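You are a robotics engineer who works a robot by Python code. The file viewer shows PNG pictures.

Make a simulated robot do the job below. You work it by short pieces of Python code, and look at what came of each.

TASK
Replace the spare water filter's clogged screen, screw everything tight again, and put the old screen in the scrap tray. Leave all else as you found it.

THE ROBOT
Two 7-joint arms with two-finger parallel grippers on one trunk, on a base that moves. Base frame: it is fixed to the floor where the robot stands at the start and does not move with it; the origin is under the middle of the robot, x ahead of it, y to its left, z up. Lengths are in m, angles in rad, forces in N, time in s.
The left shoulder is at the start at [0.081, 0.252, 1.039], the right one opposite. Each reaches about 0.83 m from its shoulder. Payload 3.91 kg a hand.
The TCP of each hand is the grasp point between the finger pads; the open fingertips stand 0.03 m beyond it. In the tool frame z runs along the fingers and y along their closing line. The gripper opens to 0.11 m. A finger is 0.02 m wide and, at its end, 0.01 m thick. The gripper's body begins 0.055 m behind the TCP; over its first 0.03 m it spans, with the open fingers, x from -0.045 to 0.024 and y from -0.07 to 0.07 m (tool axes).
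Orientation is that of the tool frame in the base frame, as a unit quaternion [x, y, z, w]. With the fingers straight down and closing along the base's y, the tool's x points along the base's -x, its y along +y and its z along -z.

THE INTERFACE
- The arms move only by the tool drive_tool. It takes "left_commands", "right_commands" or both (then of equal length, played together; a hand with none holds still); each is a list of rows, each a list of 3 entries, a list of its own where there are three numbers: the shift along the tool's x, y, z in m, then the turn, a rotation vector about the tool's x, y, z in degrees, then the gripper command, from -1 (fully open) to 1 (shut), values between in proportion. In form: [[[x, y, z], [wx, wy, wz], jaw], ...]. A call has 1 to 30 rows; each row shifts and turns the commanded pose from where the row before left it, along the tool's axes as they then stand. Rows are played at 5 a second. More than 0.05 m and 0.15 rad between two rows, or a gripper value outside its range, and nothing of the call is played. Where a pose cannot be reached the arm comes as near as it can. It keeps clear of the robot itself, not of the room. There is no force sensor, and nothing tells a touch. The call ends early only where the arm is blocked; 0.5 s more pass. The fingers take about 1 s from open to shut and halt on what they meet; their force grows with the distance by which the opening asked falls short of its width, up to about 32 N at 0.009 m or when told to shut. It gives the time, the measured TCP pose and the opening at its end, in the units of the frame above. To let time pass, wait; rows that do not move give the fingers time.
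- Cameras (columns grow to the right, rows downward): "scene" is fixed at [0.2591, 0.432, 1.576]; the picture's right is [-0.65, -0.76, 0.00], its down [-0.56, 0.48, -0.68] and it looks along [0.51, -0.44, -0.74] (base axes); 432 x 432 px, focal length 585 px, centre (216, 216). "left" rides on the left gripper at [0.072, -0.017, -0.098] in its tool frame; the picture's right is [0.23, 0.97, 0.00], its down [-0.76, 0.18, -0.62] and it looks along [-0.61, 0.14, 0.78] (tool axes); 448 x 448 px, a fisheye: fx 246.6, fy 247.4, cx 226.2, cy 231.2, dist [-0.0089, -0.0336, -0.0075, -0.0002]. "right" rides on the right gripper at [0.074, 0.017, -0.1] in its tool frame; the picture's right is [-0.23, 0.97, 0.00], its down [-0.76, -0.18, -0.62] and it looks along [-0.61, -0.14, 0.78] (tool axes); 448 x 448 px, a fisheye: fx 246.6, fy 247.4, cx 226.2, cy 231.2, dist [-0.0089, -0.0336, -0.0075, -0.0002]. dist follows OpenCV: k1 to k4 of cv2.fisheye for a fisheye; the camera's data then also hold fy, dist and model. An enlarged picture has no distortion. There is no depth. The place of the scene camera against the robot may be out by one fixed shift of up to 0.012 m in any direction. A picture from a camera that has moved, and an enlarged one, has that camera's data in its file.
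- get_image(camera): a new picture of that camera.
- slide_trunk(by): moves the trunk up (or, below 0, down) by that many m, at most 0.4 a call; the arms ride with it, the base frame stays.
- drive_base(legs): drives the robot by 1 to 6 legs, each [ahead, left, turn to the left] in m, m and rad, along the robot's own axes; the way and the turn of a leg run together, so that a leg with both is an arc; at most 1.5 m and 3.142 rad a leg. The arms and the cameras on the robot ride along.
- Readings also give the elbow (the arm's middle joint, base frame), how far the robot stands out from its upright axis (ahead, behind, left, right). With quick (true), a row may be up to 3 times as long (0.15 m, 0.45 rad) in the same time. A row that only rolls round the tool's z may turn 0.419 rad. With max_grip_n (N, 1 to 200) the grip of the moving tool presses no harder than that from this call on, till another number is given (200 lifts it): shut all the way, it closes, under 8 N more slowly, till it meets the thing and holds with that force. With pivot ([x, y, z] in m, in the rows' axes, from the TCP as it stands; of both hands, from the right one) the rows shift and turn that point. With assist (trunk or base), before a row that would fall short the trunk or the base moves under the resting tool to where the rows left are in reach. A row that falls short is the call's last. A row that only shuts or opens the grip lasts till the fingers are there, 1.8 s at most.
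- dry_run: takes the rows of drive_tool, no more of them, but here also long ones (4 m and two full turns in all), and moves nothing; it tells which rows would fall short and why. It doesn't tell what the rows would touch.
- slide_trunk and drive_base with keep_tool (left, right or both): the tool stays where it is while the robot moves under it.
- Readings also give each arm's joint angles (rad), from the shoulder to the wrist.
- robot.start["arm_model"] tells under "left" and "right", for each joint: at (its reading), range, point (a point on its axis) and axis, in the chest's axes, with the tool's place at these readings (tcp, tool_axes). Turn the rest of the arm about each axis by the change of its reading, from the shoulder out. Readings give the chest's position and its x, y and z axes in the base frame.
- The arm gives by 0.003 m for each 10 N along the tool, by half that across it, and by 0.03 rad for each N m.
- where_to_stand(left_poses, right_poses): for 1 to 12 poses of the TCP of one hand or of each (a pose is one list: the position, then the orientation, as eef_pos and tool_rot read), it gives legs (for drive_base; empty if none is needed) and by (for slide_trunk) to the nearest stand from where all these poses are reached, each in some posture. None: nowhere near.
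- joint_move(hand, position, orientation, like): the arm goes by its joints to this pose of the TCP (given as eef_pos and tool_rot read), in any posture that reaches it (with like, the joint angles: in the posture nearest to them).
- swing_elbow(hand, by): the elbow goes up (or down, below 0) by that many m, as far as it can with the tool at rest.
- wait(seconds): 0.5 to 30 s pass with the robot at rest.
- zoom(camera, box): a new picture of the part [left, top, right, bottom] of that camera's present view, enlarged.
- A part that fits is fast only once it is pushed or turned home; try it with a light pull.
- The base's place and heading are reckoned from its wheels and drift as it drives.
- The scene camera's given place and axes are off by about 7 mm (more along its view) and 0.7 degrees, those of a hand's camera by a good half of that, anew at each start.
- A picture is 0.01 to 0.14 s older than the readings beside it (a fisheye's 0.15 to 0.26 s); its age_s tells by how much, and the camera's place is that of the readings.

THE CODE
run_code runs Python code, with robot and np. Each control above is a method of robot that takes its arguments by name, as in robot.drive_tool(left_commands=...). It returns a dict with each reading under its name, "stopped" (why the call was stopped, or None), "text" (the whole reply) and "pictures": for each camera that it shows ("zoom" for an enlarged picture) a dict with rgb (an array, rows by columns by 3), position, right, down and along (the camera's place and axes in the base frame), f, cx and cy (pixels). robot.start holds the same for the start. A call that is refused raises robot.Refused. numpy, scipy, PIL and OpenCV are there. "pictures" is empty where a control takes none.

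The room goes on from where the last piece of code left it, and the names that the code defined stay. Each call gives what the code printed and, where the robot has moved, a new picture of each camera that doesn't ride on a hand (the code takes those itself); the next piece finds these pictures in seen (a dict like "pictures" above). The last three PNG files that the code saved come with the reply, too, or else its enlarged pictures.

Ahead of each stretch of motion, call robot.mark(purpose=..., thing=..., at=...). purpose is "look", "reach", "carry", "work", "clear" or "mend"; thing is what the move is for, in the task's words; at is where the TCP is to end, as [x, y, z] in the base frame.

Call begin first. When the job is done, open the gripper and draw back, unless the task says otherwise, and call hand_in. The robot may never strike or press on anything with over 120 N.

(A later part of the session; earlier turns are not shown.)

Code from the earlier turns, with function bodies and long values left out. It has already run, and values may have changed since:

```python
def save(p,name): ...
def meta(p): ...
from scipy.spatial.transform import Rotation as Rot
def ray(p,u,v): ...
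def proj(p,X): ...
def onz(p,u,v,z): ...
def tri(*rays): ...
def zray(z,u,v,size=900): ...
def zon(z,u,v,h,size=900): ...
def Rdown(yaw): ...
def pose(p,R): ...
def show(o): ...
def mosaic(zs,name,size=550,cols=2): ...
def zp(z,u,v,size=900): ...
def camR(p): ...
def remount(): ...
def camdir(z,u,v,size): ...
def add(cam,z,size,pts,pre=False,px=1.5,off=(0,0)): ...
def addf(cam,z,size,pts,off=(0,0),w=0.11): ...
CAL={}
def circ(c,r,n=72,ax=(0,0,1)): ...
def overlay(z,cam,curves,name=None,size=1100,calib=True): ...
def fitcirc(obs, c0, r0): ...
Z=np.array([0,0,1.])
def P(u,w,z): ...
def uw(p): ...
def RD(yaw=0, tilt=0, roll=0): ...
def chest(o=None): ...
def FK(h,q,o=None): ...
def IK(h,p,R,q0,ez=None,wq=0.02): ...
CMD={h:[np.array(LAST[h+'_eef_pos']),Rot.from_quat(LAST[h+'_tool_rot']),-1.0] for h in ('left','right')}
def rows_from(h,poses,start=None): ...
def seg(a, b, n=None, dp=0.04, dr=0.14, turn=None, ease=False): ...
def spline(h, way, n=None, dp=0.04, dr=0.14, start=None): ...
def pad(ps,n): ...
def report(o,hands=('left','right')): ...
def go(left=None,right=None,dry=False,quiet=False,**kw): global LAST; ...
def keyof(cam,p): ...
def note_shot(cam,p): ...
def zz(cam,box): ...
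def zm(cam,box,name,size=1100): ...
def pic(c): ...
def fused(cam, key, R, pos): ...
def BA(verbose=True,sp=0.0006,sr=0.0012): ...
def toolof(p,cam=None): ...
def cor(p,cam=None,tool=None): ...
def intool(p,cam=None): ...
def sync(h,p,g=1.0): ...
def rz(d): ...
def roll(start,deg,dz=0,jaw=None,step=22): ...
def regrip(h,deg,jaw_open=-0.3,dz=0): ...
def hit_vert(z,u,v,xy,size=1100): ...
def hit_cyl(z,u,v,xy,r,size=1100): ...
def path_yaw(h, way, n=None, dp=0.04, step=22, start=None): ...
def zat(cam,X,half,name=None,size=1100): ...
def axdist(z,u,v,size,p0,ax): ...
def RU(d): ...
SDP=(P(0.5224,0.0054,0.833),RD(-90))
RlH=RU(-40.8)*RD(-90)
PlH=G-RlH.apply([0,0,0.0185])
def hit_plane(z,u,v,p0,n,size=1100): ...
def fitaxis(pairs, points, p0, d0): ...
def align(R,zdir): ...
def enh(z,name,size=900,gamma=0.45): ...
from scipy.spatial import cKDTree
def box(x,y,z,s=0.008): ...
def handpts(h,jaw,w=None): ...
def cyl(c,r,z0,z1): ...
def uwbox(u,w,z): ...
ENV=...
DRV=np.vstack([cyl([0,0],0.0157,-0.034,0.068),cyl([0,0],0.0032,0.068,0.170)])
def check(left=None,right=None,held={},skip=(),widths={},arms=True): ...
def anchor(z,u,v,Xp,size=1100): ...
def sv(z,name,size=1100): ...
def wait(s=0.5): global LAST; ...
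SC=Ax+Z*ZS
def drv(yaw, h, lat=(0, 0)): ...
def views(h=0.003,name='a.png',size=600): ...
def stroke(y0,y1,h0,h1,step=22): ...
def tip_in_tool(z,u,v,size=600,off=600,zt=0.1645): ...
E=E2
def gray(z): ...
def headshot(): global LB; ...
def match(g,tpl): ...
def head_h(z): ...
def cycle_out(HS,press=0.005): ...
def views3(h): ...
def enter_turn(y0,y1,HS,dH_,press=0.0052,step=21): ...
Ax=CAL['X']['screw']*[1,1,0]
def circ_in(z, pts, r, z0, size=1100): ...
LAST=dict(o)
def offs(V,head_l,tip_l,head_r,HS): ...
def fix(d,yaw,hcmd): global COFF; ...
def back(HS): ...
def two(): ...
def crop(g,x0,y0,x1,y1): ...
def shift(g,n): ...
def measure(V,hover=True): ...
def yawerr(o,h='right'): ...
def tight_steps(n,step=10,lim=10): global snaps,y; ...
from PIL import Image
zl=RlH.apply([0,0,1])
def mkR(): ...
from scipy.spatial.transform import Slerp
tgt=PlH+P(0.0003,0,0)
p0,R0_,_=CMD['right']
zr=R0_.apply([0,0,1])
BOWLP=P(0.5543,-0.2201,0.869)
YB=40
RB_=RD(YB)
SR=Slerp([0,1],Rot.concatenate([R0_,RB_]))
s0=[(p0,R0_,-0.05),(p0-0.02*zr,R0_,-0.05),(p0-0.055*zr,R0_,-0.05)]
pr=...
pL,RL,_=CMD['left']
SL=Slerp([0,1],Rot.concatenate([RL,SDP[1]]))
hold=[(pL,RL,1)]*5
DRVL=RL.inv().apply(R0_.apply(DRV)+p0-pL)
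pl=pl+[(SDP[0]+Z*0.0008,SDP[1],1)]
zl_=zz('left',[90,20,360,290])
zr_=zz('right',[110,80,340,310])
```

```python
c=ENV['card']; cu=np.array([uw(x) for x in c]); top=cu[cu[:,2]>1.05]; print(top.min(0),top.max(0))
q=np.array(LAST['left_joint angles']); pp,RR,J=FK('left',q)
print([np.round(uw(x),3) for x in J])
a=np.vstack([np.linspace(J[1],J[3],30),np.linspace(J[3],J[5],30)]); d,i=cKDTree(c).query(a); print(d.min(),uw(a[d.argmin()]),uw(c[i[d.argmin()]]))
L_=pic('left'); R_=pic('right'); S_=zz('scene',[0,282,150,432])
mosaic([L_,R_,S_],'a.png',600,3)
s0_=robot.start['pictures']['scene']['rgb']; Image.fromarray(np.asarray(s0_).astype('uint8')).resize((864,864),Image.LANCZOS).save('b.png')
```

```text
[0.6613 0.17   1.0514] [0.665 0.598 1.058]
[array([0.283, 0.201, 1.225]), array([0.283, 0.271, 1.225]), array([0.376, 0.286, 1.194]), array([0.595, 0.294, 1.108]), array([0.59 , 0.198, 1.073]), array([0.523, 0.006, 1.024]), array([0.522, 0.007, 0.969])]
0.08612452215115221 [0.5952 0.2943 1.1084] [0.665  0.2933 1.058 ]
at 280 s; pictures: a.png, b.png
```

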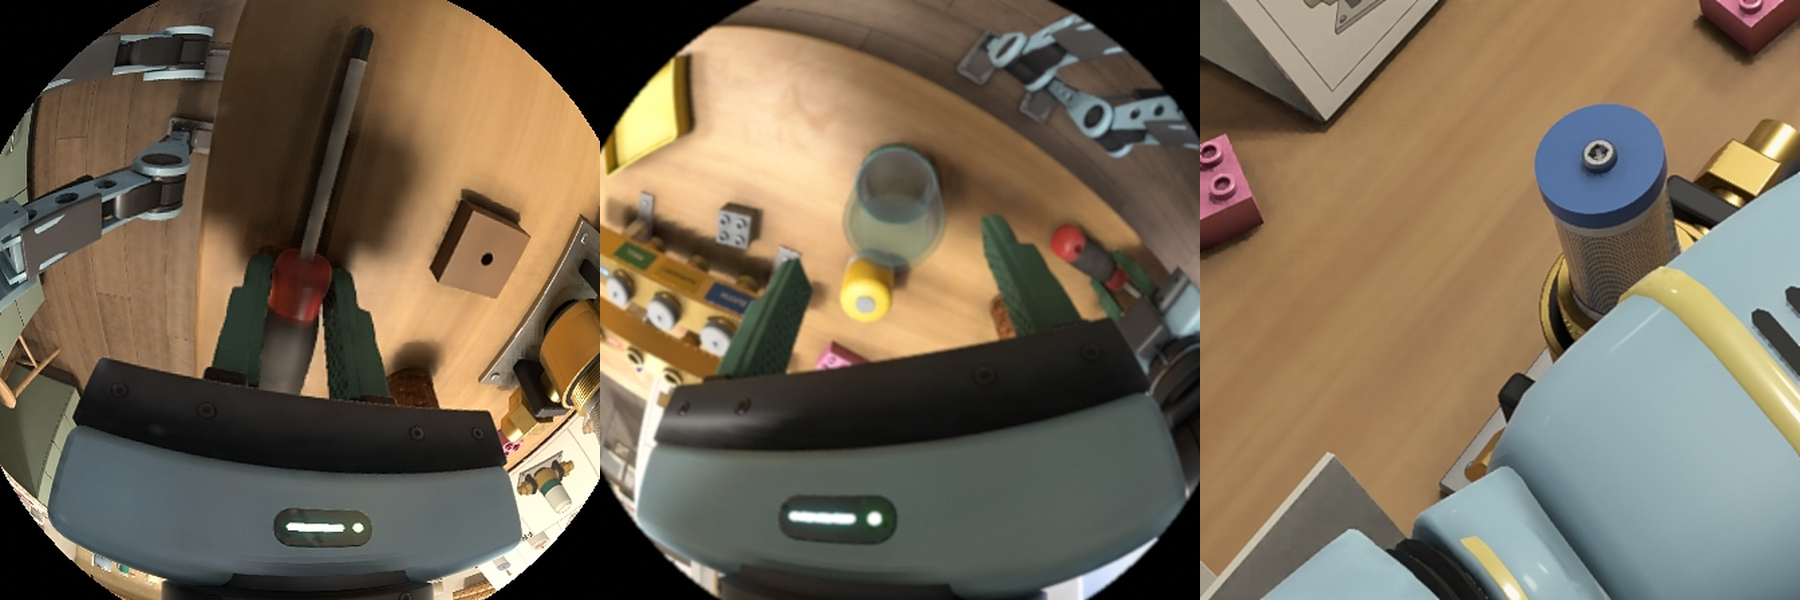

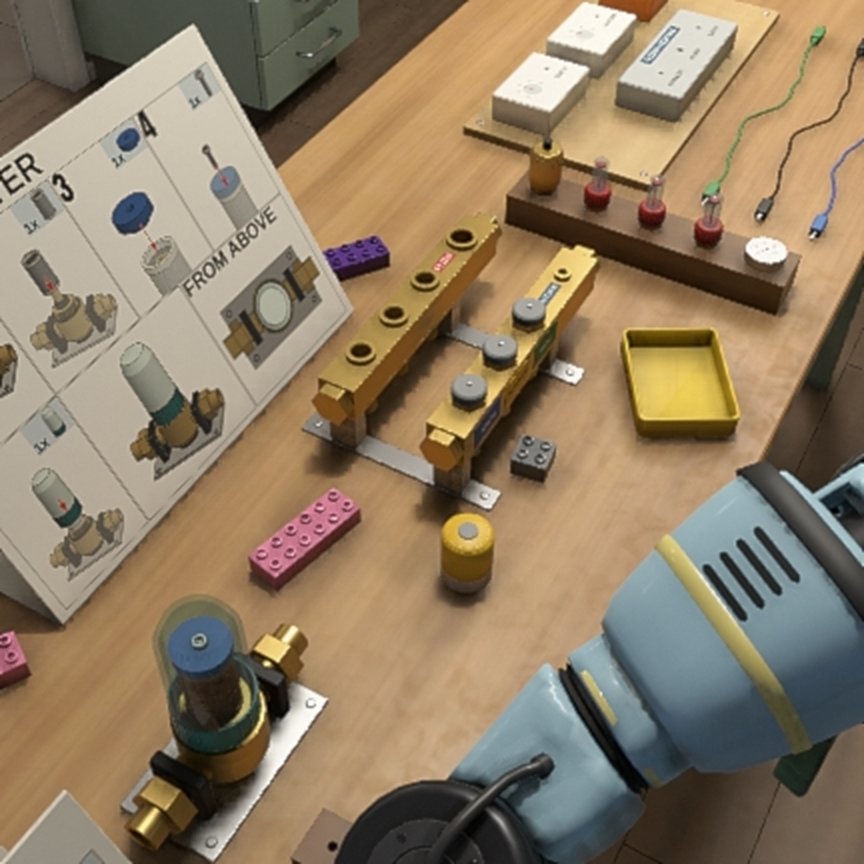

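```python
zb=zz('right',[180,115,265,225]); print(zb['rgb'].shape)
a=np.asarray(zb['rgb']).astype('uint8'); im=Image.fromarray(a); s=1100/max(im.size); im.resize((int(im.size[0]*s),int(im.size[1]*s)),Image.LANCZOS).save('a.png'); print(s)
```

```text
(448, 448, 3)
2.455357142857143
at 280 s; pictures: a.png
```

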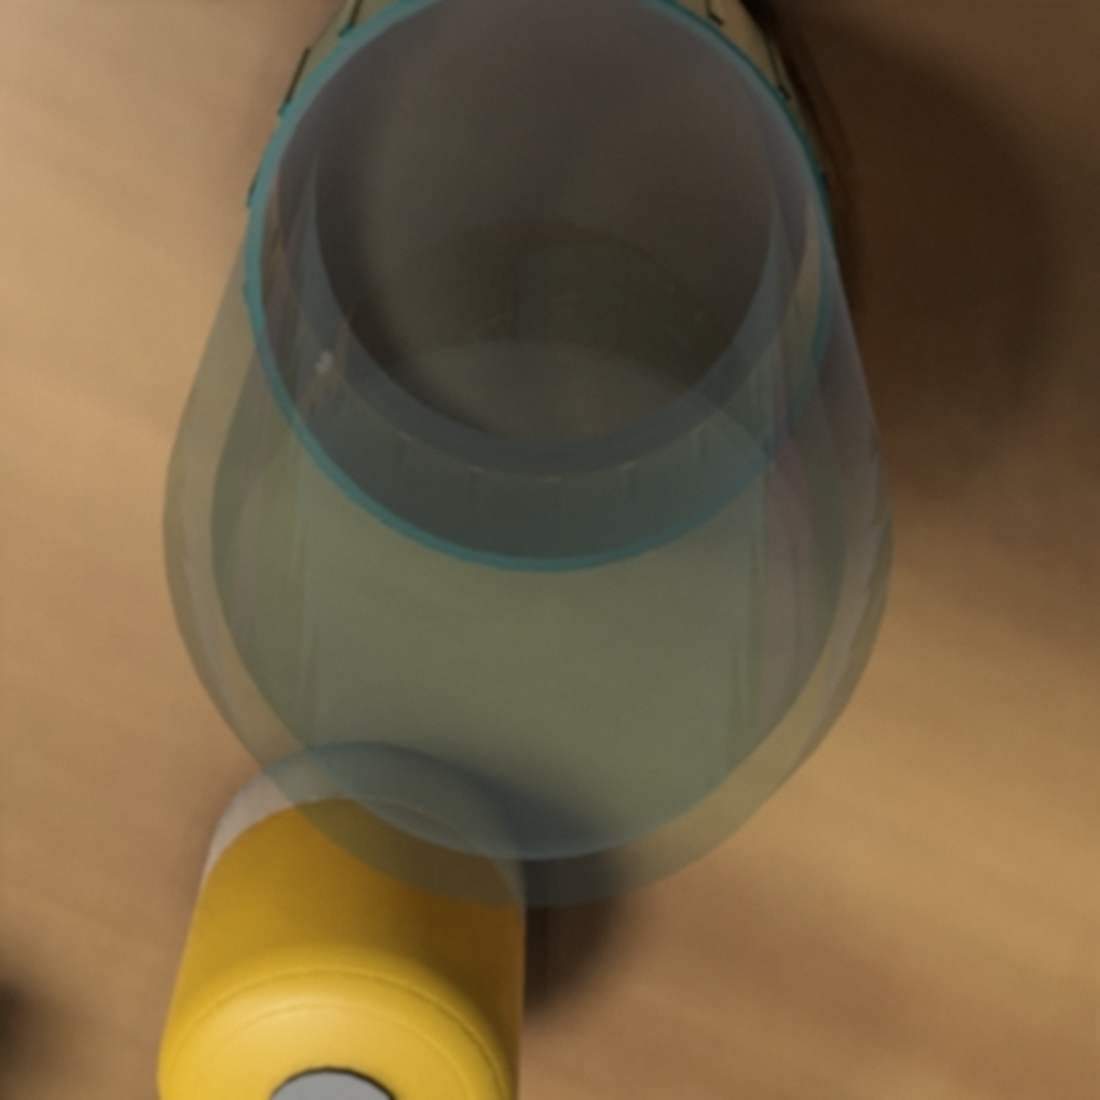

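```python
ringR=[(247,260),(260,365),(298,447),(398,537),(540,572),(682,537),(776,457),(821,366),(835,270),(823,180),(777,84),(682,4),(395,0),(298,86),(256,185)]
cb=cor(zb)
for r in (0.028,0.029,0.03,0.031):
    c,e=circ_in(cb,ringR,r,P(0.555,-0.22,0.825)); print(r,uw(c),round(e,5))
zs_=zm('scene',[257,260,317,320],'a.png',900)
```

```text
0.028 [ 0.5497 -0.2208  0.8399] 0.00036
0.029 [ 0.5519 -0.2198  0.8322] 0.00037
0.03 [ 0.5541 -0.2188  0.8245] 0.00039
0.031 [ 0.5564 -0.2178  0.8167] 0.0004
at 280 s; pictures: a.png
```

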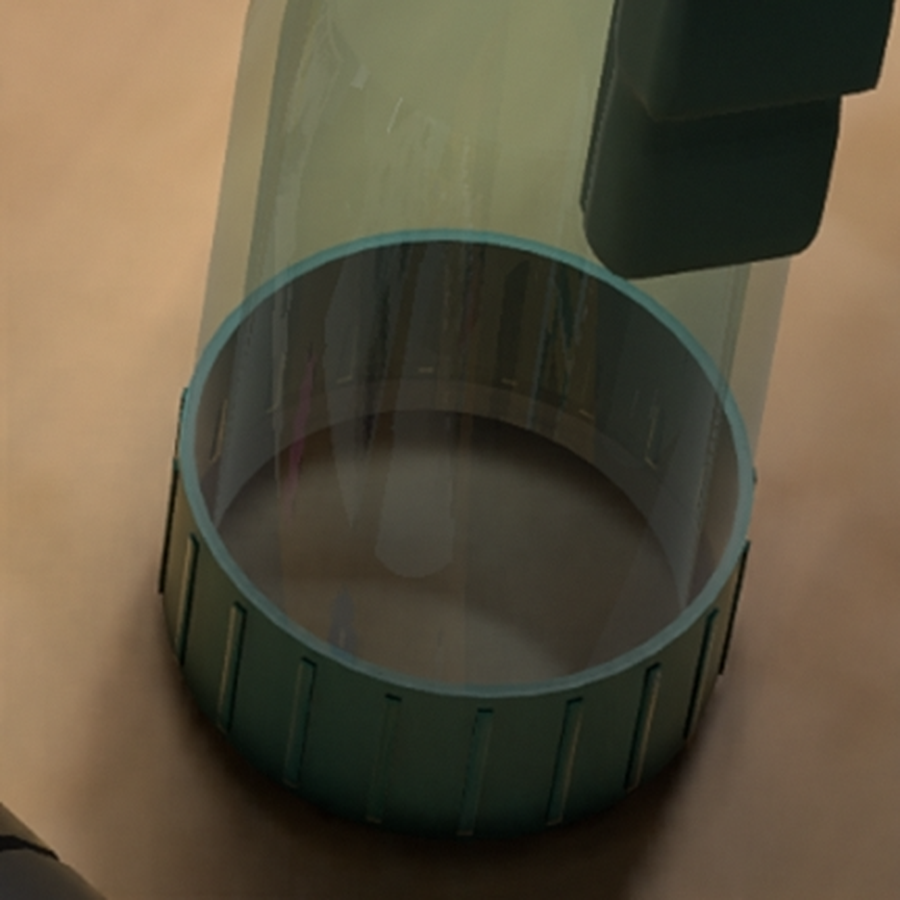

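```python
ringS=[(181,440),(200,355),(260,285),(350,240),(440,229),(540,243),(660,300),(725,375),(753,480),(735,565),(680,635),(600,680),(490,698),(390,688),(290,640),(215,555)]
x,e=fitcirc([(cb,1100,ringR),(cor(zs_),900,ringS)],P(0.555,-0.22,0.825),0.03); print(uw(x[:3]),x[3],e)
x2,e=fitcirc([(cor(zs_),900,ringS)],P(0.555,-0.22,0.825),0.03)
c,e=circ_in(cor(zs_),ringS,0.03,P(0.555,-0.22,0.825),900); print(uw(c),e)
print(uw(Ax), uw(CAL['X']['scr']) if 'scr' in CAL['X'] else list(CAL['X'].keys()), uw(SC))
sync('right',zb); print(uw(CMD['right'][0]))
```

```text
[ 0.5524 -0.2194  0.829 ] 0.02949548114939432 0.0006281704297580598
[ 0.5544 -0.2271  0.8181] 0.0004559995643661288
[0.7108 0.0208 0.    ] ['bFL', 'bFR', 'bNL', 'bNR', 'blk', 'boltL', 'boltR', 'cardR', 'cardTop', 'g1', 'g2', 'g3', 'g4', 'gauge', 'hole', 'mb1', 'mb2', 'mc', 'nutR', 'nutR2', 'pNL', 'pNR', 'pk1', 'pk6', 'pk7', 'screw', 'sdhole', 'tip', 'v1', 'v3', 'wb', 'yel'] [0.7108 0.0208 0.9478]
[ 0.5544 -0.2195  0.954 ]
at 280 s; pictures: none, as the robot has not moved
```

```python
BOWLP=P(0.5532,-0.2196,0.8692)
pL,RL,_=CMD['left']
PARK=(P(0.552,0.05,0.96),RD(-16,27),-0.1)
SL=Slerp([0,1],Rot.concatenate([RL,PARK[1]]))
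s0=[(pL-Z*0.001,RL,1),(pL-Z*0.001,RL,0.15),(pL+Z*0.012,RL,0.1),(pL+Z*0.04,RL,-0.1)]
pl=s0+spline('left',[(P(0.53,0.015,0.92),SL(0.25),-0.1),PARK],start=s0[-1])
pr=[(BOWLP+Z*h,RB_,-0.45) for h in (0.06,0.03,0.008,0)]+[(BOWLP,RB_,1)]
print(len(pl))
check(pl,pr,widths={'left':0.0267,'right':0.056},skip=('bowl',))
go(left=pl,right=pr,dry=True);
q=np.array(LAST['left_joint angles'])
for p,R,j in pl:
    q,e1,e2,J=IK('left',p,R,q); print(np.round(q,2),round(e1,4),np.round(uw(J[3]),3))
RIGHTW=[(Ax+Z*h,RD(yw),1) for h in (0.926,) for yw in range(-87,240,15)]
check([PARK]*len(RIGHTW),RIGHTW,widths={'right':0.056},skip=('bowl','filter'))
```

```text
14
{('left', 'block'): (0.027, 2), ('left', 'old'): (0.029, 0), ('left', 'table'): (0.003, 1), ('forearm', 'card'): (0.026, 1), ('right', 'yellow'): (0.045, 13), ('right', 'table'): (0.039, 3)}
14 rows: every row is in reach
[ 1.51  0.15 -1.93  1.94  1.11 -1.33  0.34] 0.0 [0.595 0.293 1.108]
[ 1.51  0.15 -1.93  1.94  1.11 -1.33  0.34] 0.0 [0.595 0.293 1.108]
[ 1.53  0.15 -1.91  1.97  1.13 -1.35  0.35] 0.0 [0.598 0.294 1.115]
[ 1.58  0.16 -1.87  2.02  1.18 -1.39  0.36] 0.0 [0.602 0.296 1.13 ]
[ 1.6   0.2  -1.82  2.09  1.16 -1.41  0.5 ] 0.0 [0.603 0.309 1.137]
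[ 1.61  0.23 -1.79  2.15  1.14 -1.44  0.65] 0.0 [0.603 0.32  1.142]
[ 1.6   0.26 -1.76  2.2   1.09 -1.46  0.79] 0.0 [0.601 0.33  1.142]
[ 1.59  0.29 -1.74  2.24  1.04 -1.48  0.92] 0.0 [0.599 0.338 1.14 ]
[ 1.58  0.31 -1.72  2.28  0.99 -1.51  1.06] 0.0 [0.597 0.345 1.138]
[ 1.57  0.33 -1.7   2.31  0.94 -1.55  1.19] 0.0 [0.595 0.35  1.134]
[ 1.55  0.34 -1.69  2.34  0.88 -1.6   1.32] 0.0 [0.592 0.354 1.129]
[ 1.53  0.35 -1.68  2.37  0.83 -1.64  1.45] 0.0 [0.589 0.357 1.124]
[ 1.51  0.36 -1.67  2.39  0.77 -1.7   1.58] 0.0 [0.587 0.359 1.117]
[ 1.48  0.36 -1.66  2.4   0.71 -1.75  1.69] 0.0 [0.583 0.36  1.109]
{('forearm', 'card'): (0.033, 0), ('right', 'card'): (0.04, 2), 'hands': (0.029, 6)}
at 280 s; pictures: scene
```

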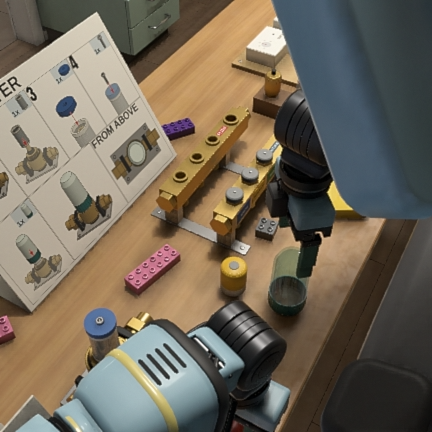

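```python
q=np.array([2.375, 0.269, -2.395, 2.265, 0.443, -0.129, 1.307])
for p,R,j in spline('left',[(P(0.545,0.004,0.965),Slerp([0,1],Rot.concatenate([RlH,SDP[1]]))(0.55),1),(P(0.5235,0.0054,0.89),SDP[1],1),(SDP[0],SDP[1],1)],dp=0.01,dr=0.04,start=(PlH,RlH,1)):
    q,e1,e2,J=IK('left',p,R,q)
print('model elbow at table',uw(J[3]),np.round(q,2))
PARK=(P(0.545,0.04,1.02),RD(-25,14),-0.1)
SL=Slerp([0,1],Rot.concatenate([RL,PARK[1]]))
pl=s0+spline('left',[(P(0.527,0.012,0.94),SL(0.25),-0.1),PARK],start=s0[-1])
q=np.array(LAST['left_joint angles'])
for p,R,j in pl:
    q,e1,e2,J=IK('left',p,R,q); print(np.round(q,2),round(e1,4),np.round(uw(J[3]),3))
check(pl,pr,widths={'left':0.0267,'right':0.056},skip=('bowl',))
check([PARK]*len(RIGHTW),RIGHTW,widths={'right':0.056},skip=('bowl','filter'),arms=False)
RIGHTW2=[(Ax+Z*h,RD(yw),1) for h in (1.04,) for yw in range(120,240,15)]
check([PARK]*len(RIGHTW2),RIGHTW2,widths={'right':0.056},skip=('bowl','filter'),arms=False)
go(left=pl,right=pr,dry=True);
# where the collar would show in the left camera
cp=cor(zl_,'left',tool=(PARK[0],PARK[1])); d=Ax+Z*0.857-cp['position']; print(uw(cp['position']),np.degrees(np.arctan2(d@cp['right'],d@cp['along'])),np.degrees(np.arctan2(d@cp['down'],d@cp['along'])))
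```

```text
model elbow at table [0.5716 0.126  1.3108] [ 2.21 -0.4  -2.57  1.83 -0.9   0.42  3.  ]
[ 1.51  0.15 -1.93  1.94  1.11 -1.33  0.34] 0.0 [0.595 0.293 1.108]
[ 1.51  0.15 -1.93  1.94  1.11 -1.33  0.34] 0.0 [0.595 0.293 1.108]
[ 1.53  0.15 -1.91  1.97  1.13 -1.35  0.35] 0.0 [0.598 0.294 1.115]
[ 1.58  0.16 -1.87  2.02  1.18 -1.39  0.36] 0.0 [0.602 0.296 1.13 ]
[ 1.62  0.19 -1.8   2.09  1.22 -1.43  0.5 ] 0.0 [0.605 0.306 1.144]
[ 1.65  0.22 -1.74  2.14  1.24 -1.47  0.64] 0.0 [0.607 0.314 1.156]
[ 1.66  0.24 -1.7   2.18  1.25 -1.5   0.77] 0.0 [0.607 0.321 1.163]
[ 1.68  0.26 -1.66  2.22  1.26 -1.52  0.9 ] 0.0 [0.608 0.327 1.169]
[ 1.69  0.28 -1.63  2.25  1.26 -1.55  1.04] 0.0 [0.607 0.333 1.175]
[ 1.7   0.29 -1.59  2.28  1.27 -1.57  1.17] 0.0 [0.607 0.338 1.18 ]
[ 1.71  0.3  -1.57  2.3   1.26 -1.6   1.29] 0.0 [0.607 0.342 1.183]
[ 1.71  0.32 -1.55  2.32  1.25 -1.62  1.42] 0.0 [0.606 0.346 1.184]
[ 1.71  0.33 -1.54  2.34  1.23 -1.65  1.55] 0.0 [0.605 0.35  1.183]
{('left', 'block'): (0.027, 2), ('left', 'old'): (0.029, 0), ('left', 'table'): (0.003, 1), ('forearm', 'card'): (0.026, 1), ('right', 'yellow'): (0.045, 12), ('right', 'table'): (0.039, 3)}
{('right', 'card'): (0.04, 2), 'hands': (0.018, 5)}
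{'hands': (0.037, 7)}
13 rows: every row is in reach
[0.4394 0.0685 1.1012] 3.4349830041377434 -3.4988951785002333
at 280 s; pictures: scene
```

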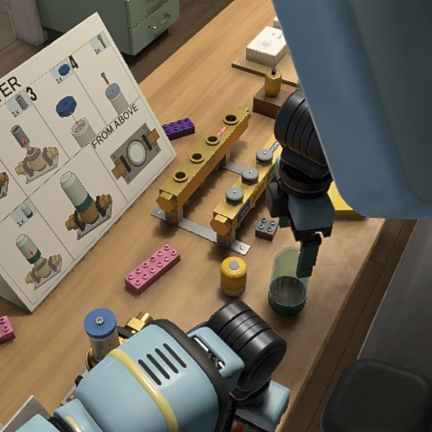

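```python
PARK=(P(0.525,0.035,1.015),RD(-22,14),-0.3)
SL=Slerp([0,1],Rot.concatenate([RL,PARK[1]]))
pl=s0+spline('left',[(P(0.523,0.012,0.94),SL(0.25),-0.1),PARK],start=s0[-1])
check([PARK]*len(RIGHTW),RIGHTW,widths={'right':0.056},skip=('bowl','filter'),arms=False)
pr=[(BOWLP+Z*h,RB_,-0.45) for h in (0.07,0.045,0.02,0.006,0)]+[(BOWLP,RB_,1)]
r=go(left=pl,right=pr,dry=True)
if 'every row' in r['text']:
    robot.mark(purpose="reach", thing="filter bowl", at=list(map(float,BOWLP)))
    o=go(left=pl,right=pr,max_grip_n=200); wait()
    zl_=zz('left',[60,20,400,360]); zr_=zz('right',[130,130,310,310])
    mosaic([zl_,zr_],'a.png',850,2)
    print(LAST['left_width'],LAST['right_width'])
```

```text
{('right', 'card'): (0.04, 2), 'hands': (0.032, 6)}
13 rows: every row is in reach
t 283.2 stopped None trunk [-0.479, 0.035]
left uwz [0.5257 0.0369 1.0162] err mm [0.7 1.9 1.2] rot err mrad [-7.4 -3.9  7.1] width 0.0717 q [1.682, 0.284, -1.548, 2.377, 1.203, -1.691, 1.682] elbow [0.6039 0.341  1.1751]
right uwz [ 0.5528 -0.2198  0.8686] err mm [-0.4 -0.2 -0.6] rot err mrad [-4.6  3.3  3. ] width 0.0562 q [1.442, 1.023, -1.747, 2.295, 1.066, -1.342, 0.649] elbow [ 0.4637 -0.5025  1.1446]
0.0717 0.0562
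at 284 s; pictures: scene, a.png
```

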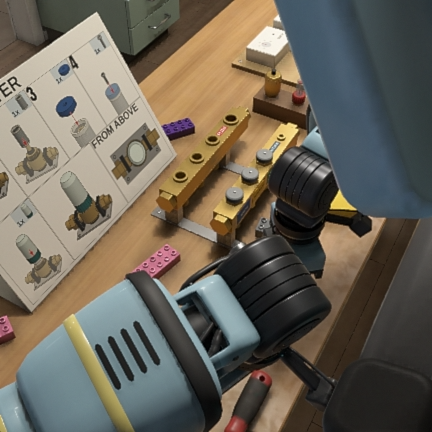

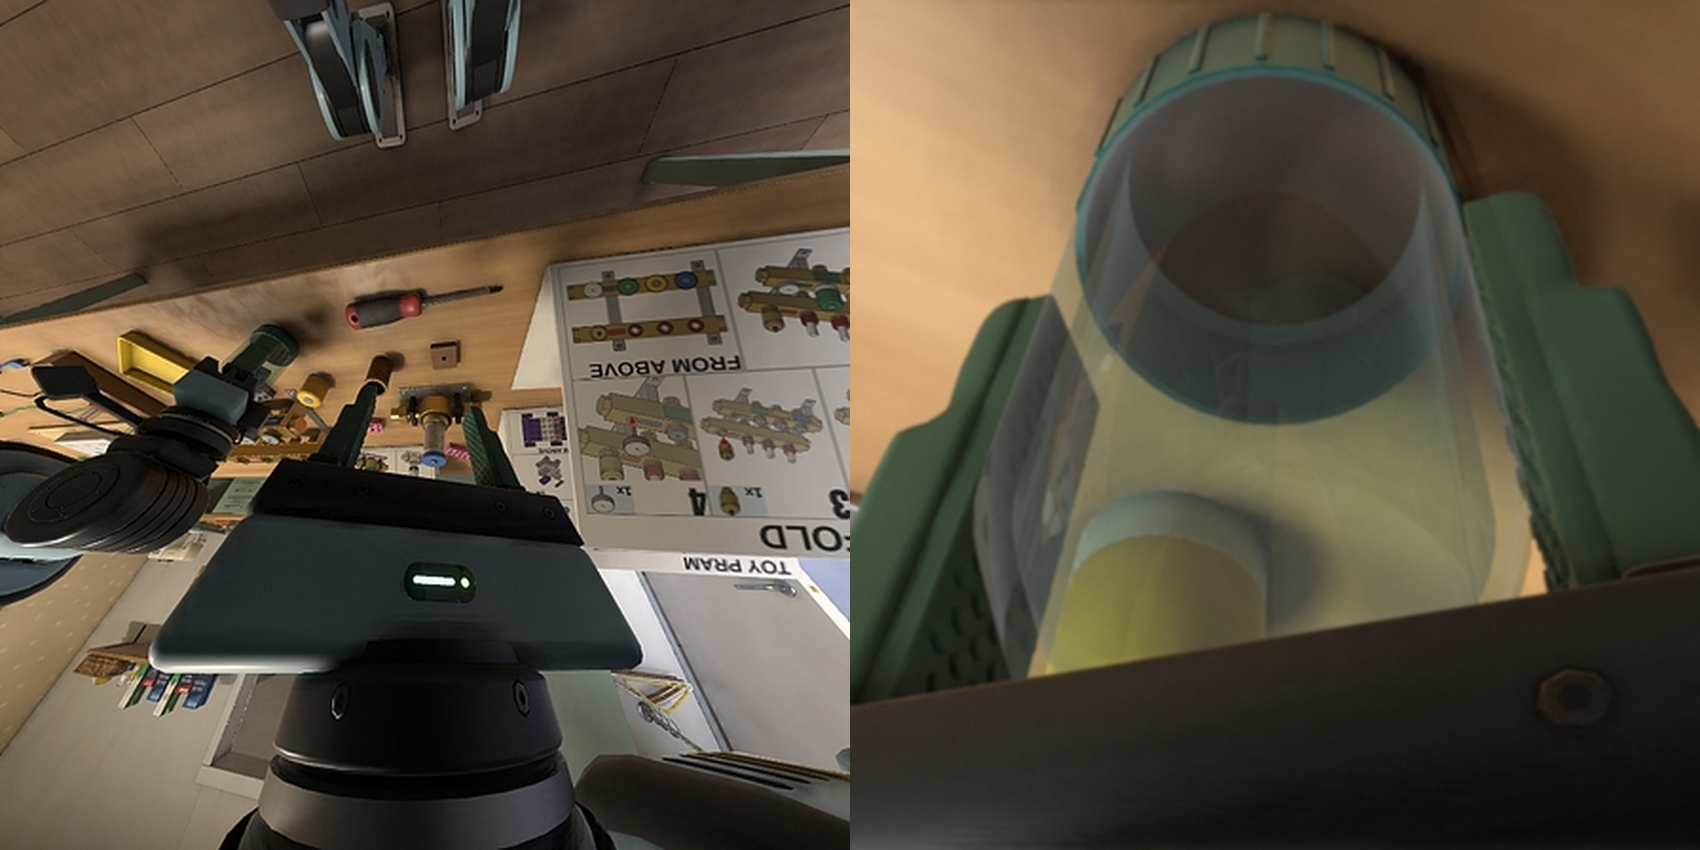

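```python
ring=[(418,66),(330,80),(260,140),(226,230),(240,310),(300,383),(415,424),(520,405),(595,340),(616,260),(590,165),(520,92)]
zt=intool(zr_)
for r in (0.029,0.0295,0.03):
    c,e=circ_in(zt,ring,r,np.array([0,0,0.04]),850); print(r,np.round(c,4),round(e,5))
sync('right',zr_); sync('left',zl_)
th=np.linspace(0,2*np.pi,24,endpoint=False)
BWL=np.array([[0.0295*np.cos(t),0.0295*np.sin(t),z] for t in th for z in np.linspace(-0.037,0.068,12)])
p0,R0_,_=CMD['right']
ZH=1.035
way=[(p0+Z*0.03,5,1),(P(0.575,-0.19,0.98),45,1),(P(0.65,-0.08,ZH+0.005),120,1),(Ax+Z*ZH,199,1)]
pr=path_yaw('right',way,step=8.4)
print(len(pr))
check(None,pr,held={'right':BWL},widths={'right':0.056},skip=('bowl',))
go(right=pr,dry=True);
```

```text
0.029 [0.0017 0.0005 0.0383] 0.00063
0.0295 [0.0005 0.0002 0.0407] 0.00064
0.03 [-0.0007 -0.0002  0.0432] 0.00065
24
{('right', 'filter'): (0.016, 21), ('right', 'yellow'): (0.034, 1), ('right', 'table'): (0.037, 0), 'hands': (0.05, 19)}
24 rows: every row is in reach
at 284 s; pictures: scene
```

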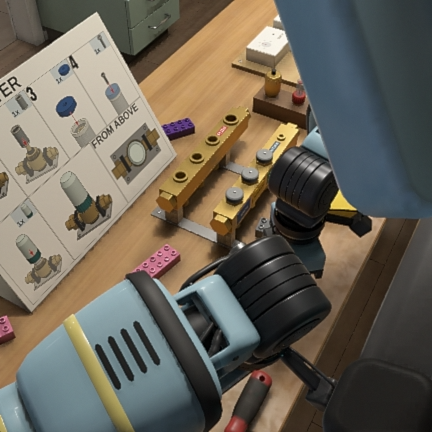

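```python
robot.mark(purpose="carry", thing="filter bowl", at=list(map(float,Ax+Z*0.937)))
pr=pr+[(Ax+Z*(ZH-0.012),pr[-1][1],1)]
o=go(right=pr); wait()
zl_=zat('left',Ax+Z*0.92,42); zr_=zz('right',[150,130,300,280])
mosaic([zl_,zr_],'a.png',850,2)
pt,Rt=toolof(zr_); print(uw(pt),uw(Rt.apply([0,0,1])),'rim',uw(pt+Rt.apply([0.0005,0.0002,0.068])))
```

```text
t 289.1 stopped None trunk [-0.479, 0.035]
right uwz [0.7091 0.0187 1.0248] err mm [-1.7 -2.1  1.8] rot err mrad [-1.8 -1.2 -0.7] width 0.0562 q [1.812, 0.208, -1.574, 1.557, 1.545, -1.567, -2.824] elbow [ 0.6114 -0.2715  1.2169]
[0.7095 0.0198 1.0245] [-0.0017 -0.0056 -1.    ] rim [0.7098 0.0197 0.9565]
at 290 s; pictures: scene, a.png
```

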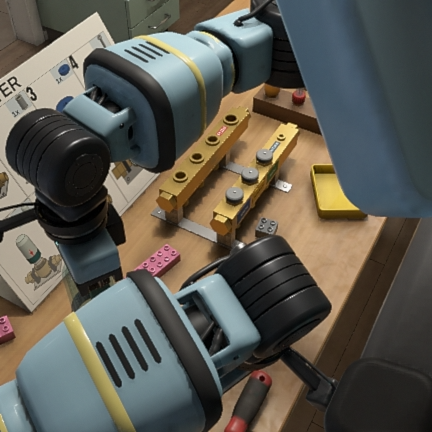

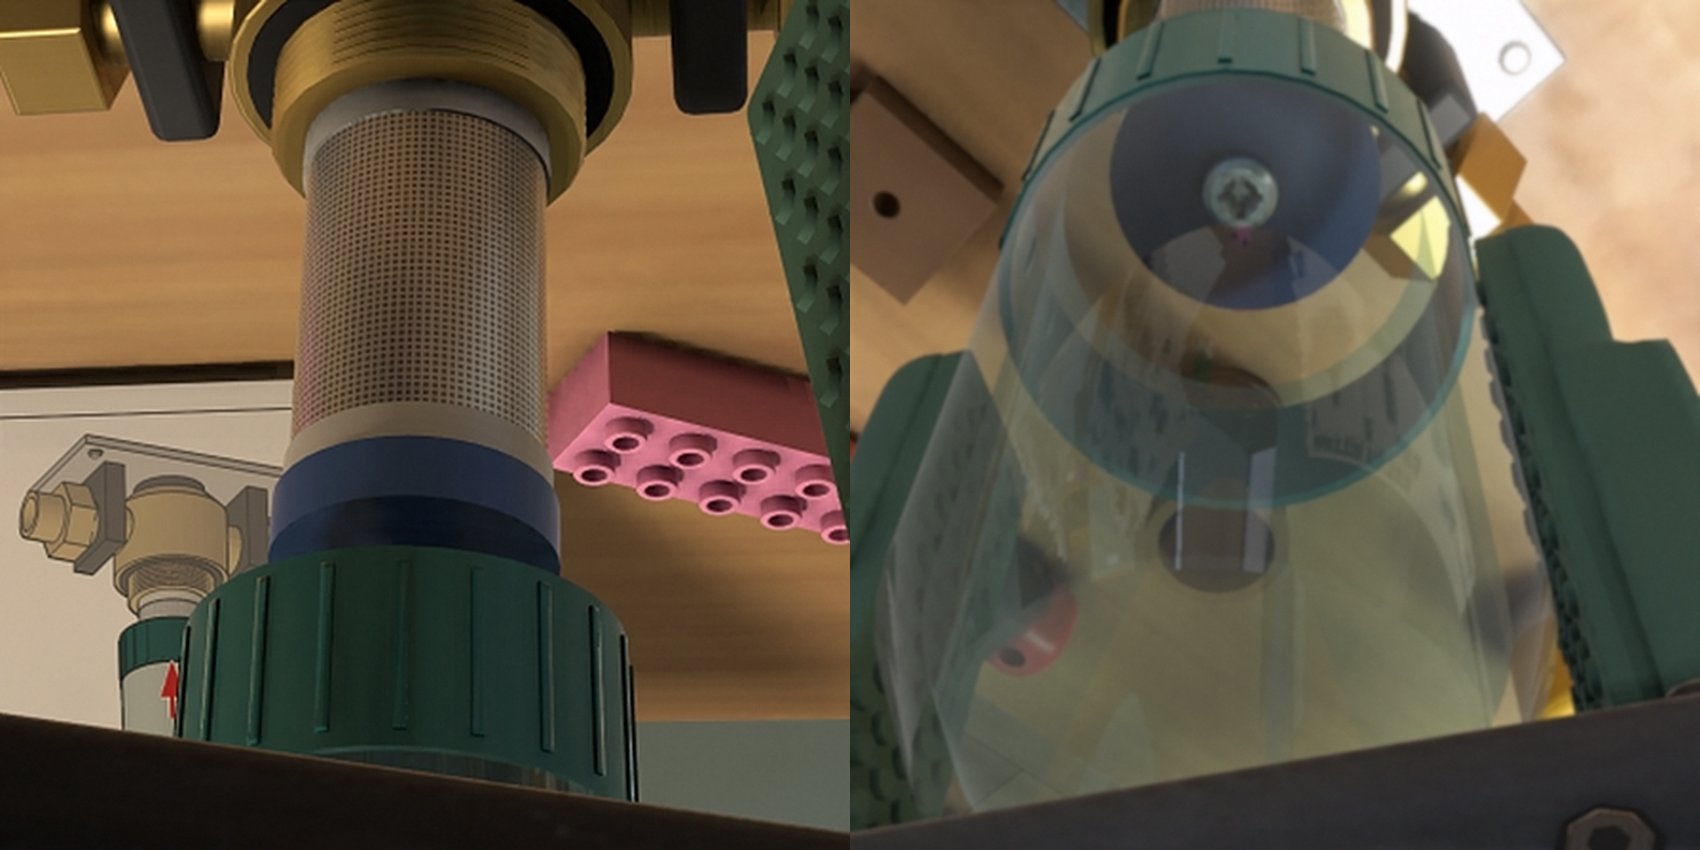

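```python
cr=cor(zr_); print('screw seen at',uw(zon(cr,390,190,0.9478,850)))
sync('right',zr_)
R239=RD(239)
AxB=Ax.copy()-R239.apply([0.0005,0.0002,0])*np.array([1,1,0])
pr=[(AxB+Z*h,R239,1) for h in (1.012,0.995,0.975,0.958,0.947,0.9425)]
o=go(right=pr); wait()
zl_=zat('left',Ax+Z*0.87,28); zr_=zz('right',[160,130,290,260])
mosaic([zl_,zr_],'a.png',850,2)
pt,Rt=toolof(zr_); print(uw(pt),uw(Rt.apply([0,0,1])),'rim',uw(pt+Rt.apply([0.0005,0.0002,0.068])))
```

```text
screw seen at [0.7107 0.0216 0.9478]
t 291.1 stopped None trunk [-0.479, 0.035]
right uwz [0.7118 0.0205 0.9415] err mm [ 1.4 -0.  -1. ] rot err mrad [ 5.1 -2.5  0.9] width 0.0562 q [1.696, 0.197, -1.665, 1.513, 1.436, -1.436, -2.84] elbow [ 0.6096 -0.2698  1.1741]
[0.7117 0.021  0.9414] [ 0.0015  0.0041 -1.    ] rim [0.7122 0.0216 0.8734]
at 292 s; pictures: scene, a.png
```

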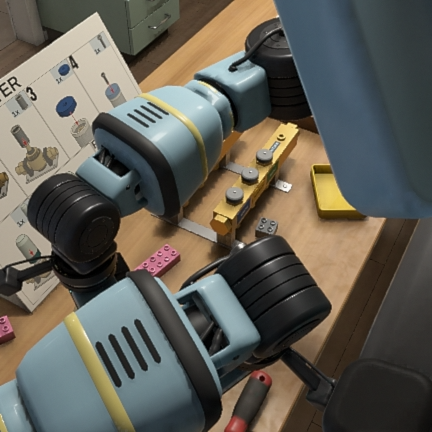

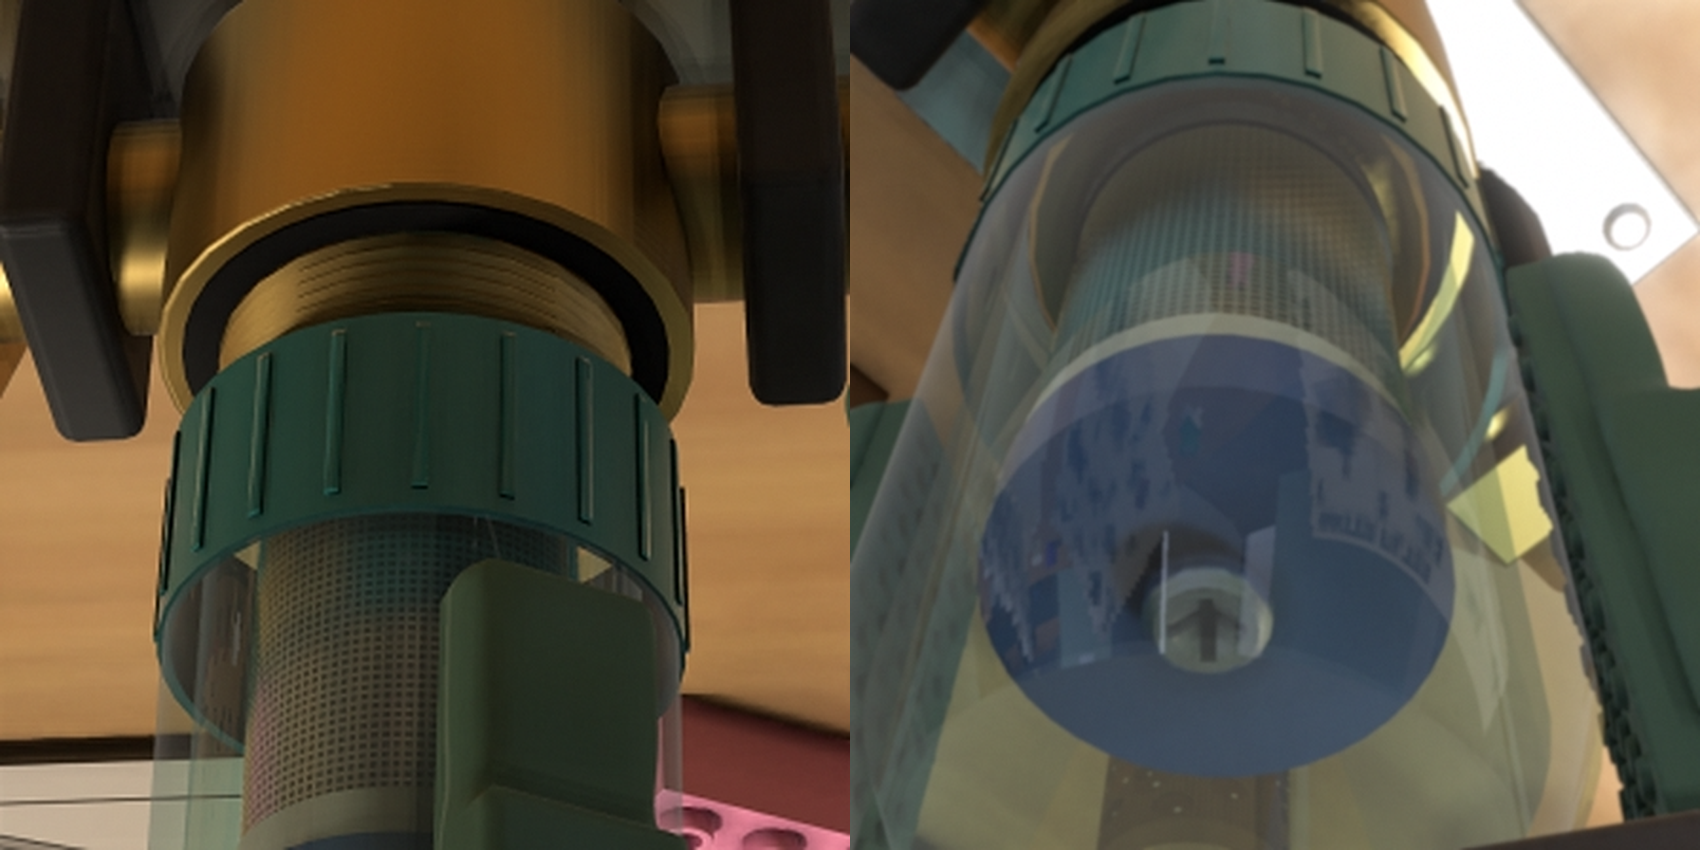

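```python
LBX=proj(cor(pic('left')),Ax+Z*0.865); LBX=[LBX[0]-24,LBX[1]-24,LBX[0]+24,LBX[1]+24]
def bowlrep(tag=''):
    global zl_,zr_
    zl_=zz('left',LBX); zr_=zz('right',[160,125,290,255]); pt,Rt=toolof(zr_)
    print(tag,'TCP',uw(pt),'err',np.round(uw(pt-CMD['right'][0])*1000,1),'rot',np.round(uw((Rt*CMD['right'][1].inv()).as_rotvec())*1000,1),'w',LAST['right_width'],'j7',LAST['right_joint angles'][6])
    return [zl_,zr_]
V0=bowlrep('above')
robot.mark(purpose="work", thing="filter bowl", at=list(map(float,Ax+Z*0.933)))
A0=AxB+P(-0.0008,-0.0002,0)
o=go(right=[(A0+Z*h,R239,1) for h in (0.939,0.936,0.9335)],quiet=True); 
V1=bowlrep('set')
mosaic(V0+V1,'a.png',600,2)
```

```text
above TCP [0.7117 0.021  0.9414] err [ 1.4  0.5 -1.1] rot [ 4.1 -1.5  1.4] w 0.0562 j7 -2.84
set TCP [0.7109 0.0204 0.9351] err [1.4 0.1 1.6] rot [ 4.7 -1.   1.8] w 0.0562 j7 -2.84
at 292 s; pictures: scene, a.png
```

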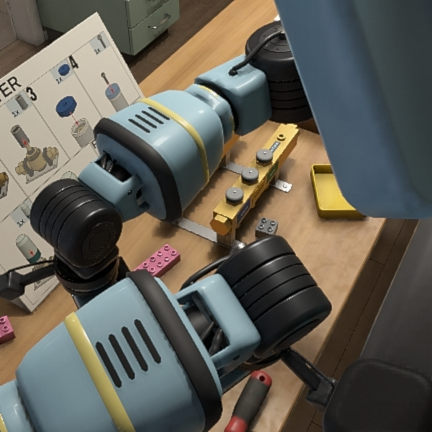

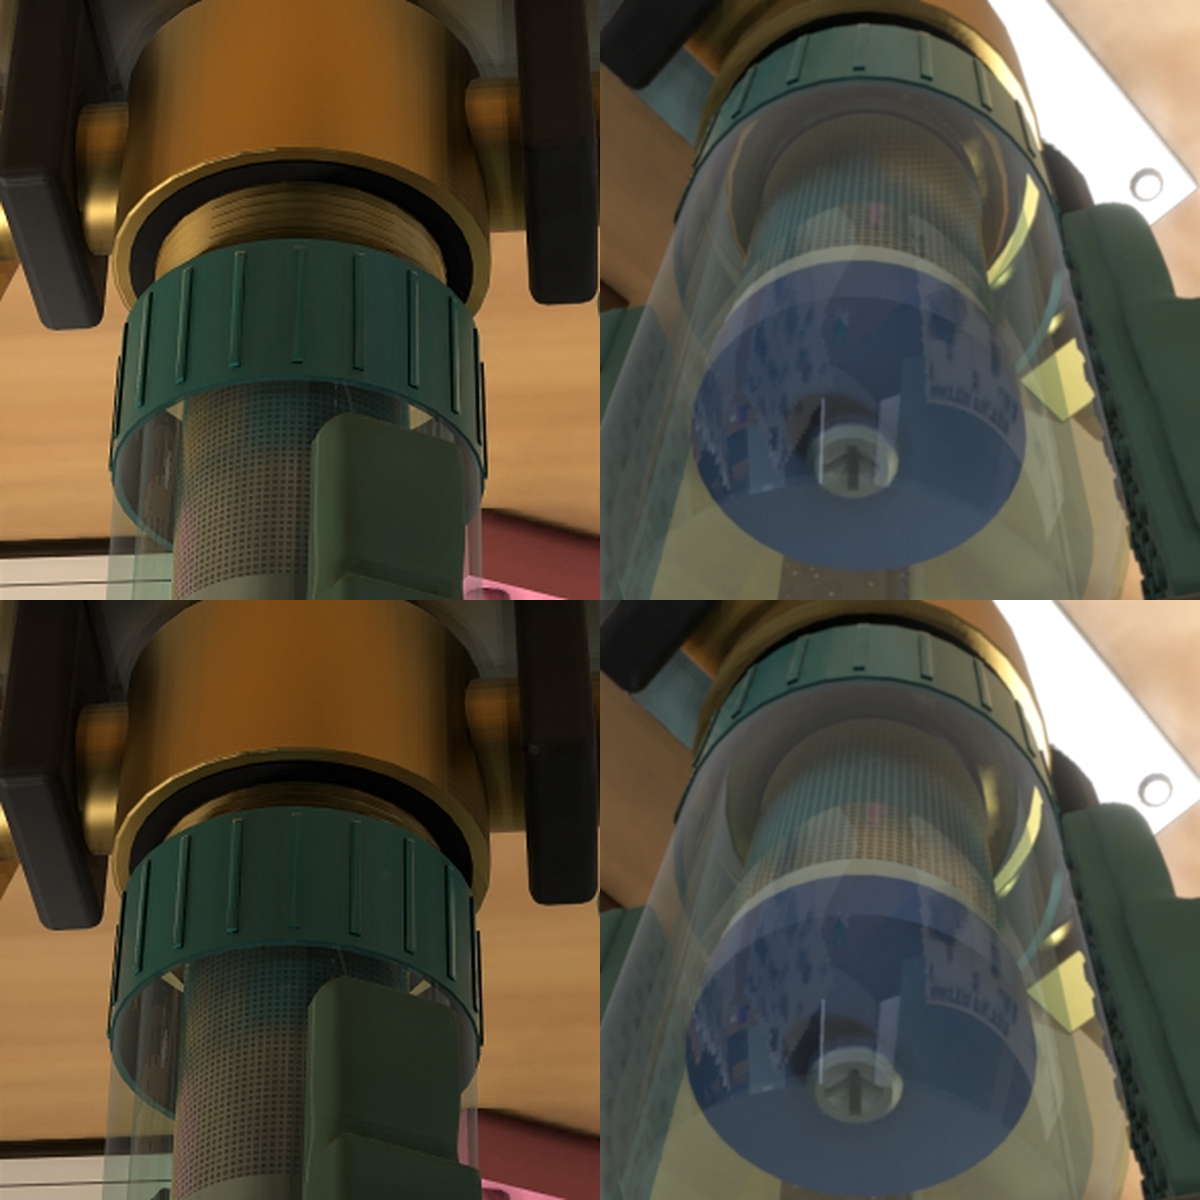

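```python
o=go(right=roll(CMD['right'],-326,-0.0018),quiet=True); wait()
V2=bowlrep('stroke1')
mosaic(V1+V2,'a.png',600,2)
```

```text
stroke1 TCP [0.7109 0.0207 0.9335] err [1.3 0.4 1.8] rot [-1.   0.3  5. ] w 0.0561 j7 2.737
at 296 s; pictures: scene, a.png
```

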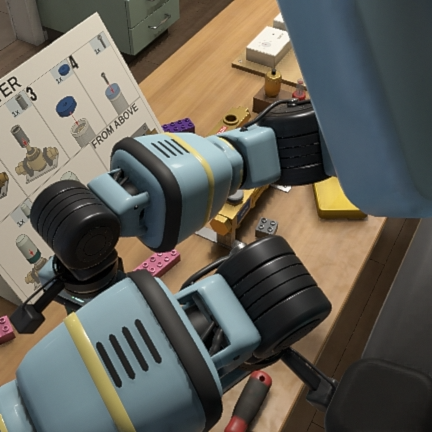

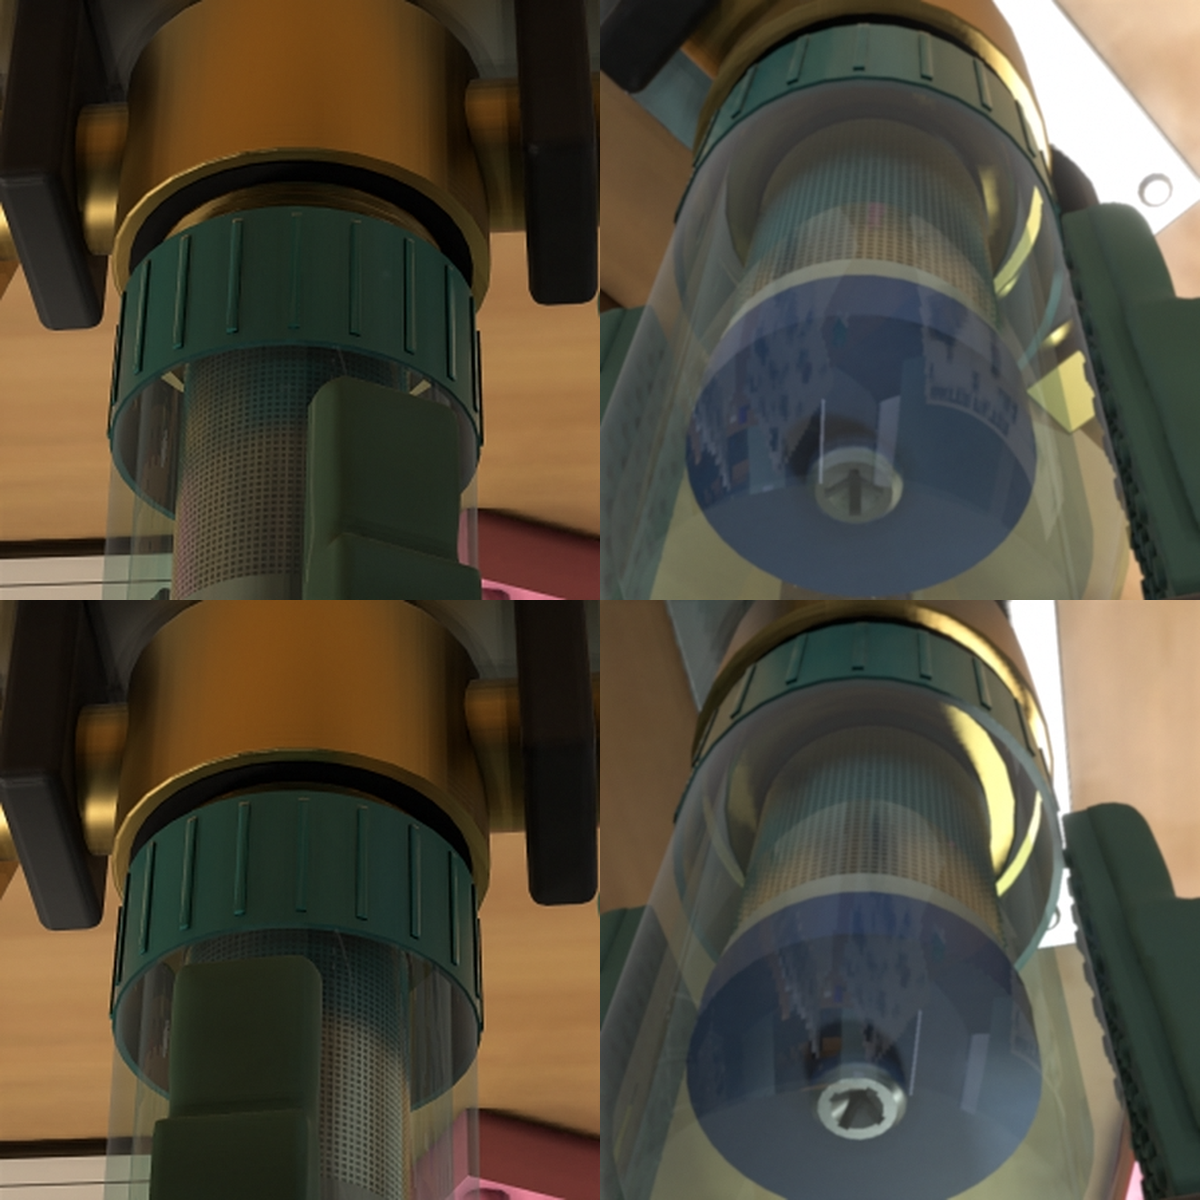

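```python
ps=regrip('right',326,dz=0.0015); ps+=roll(ps[-1],-326,-0.0018)
o=go(right=ps,quiet=True)
V3=bowlrep('stroke2')
if not o['stopped'] and yawerr(o)<25:
    ps=regrip('right',326,dz=0.0003); ps+=roll(ps[-1],-326,-0.0018)
    o=go(right=ps,quiet=True); wait()
V4=bowlrep('stroke3')
mosaic(V2+V3+V4,'a.png',550,2)
```

```text
stroke2 TCP [0.7108 0.0198 0.9324] err [ 1.2 -0.5  1. ] rot [0.8 1.5 5.3] w 0.056 j7 2.737
stroke3 TCP [0.7108 0.0196 0.9299] err [ 1.2 -0.7 -0. ] rot [-1.2  0.2  7.1] w 0.0568 j7 2.738
at 313 s; pictures: scene, a.png
```

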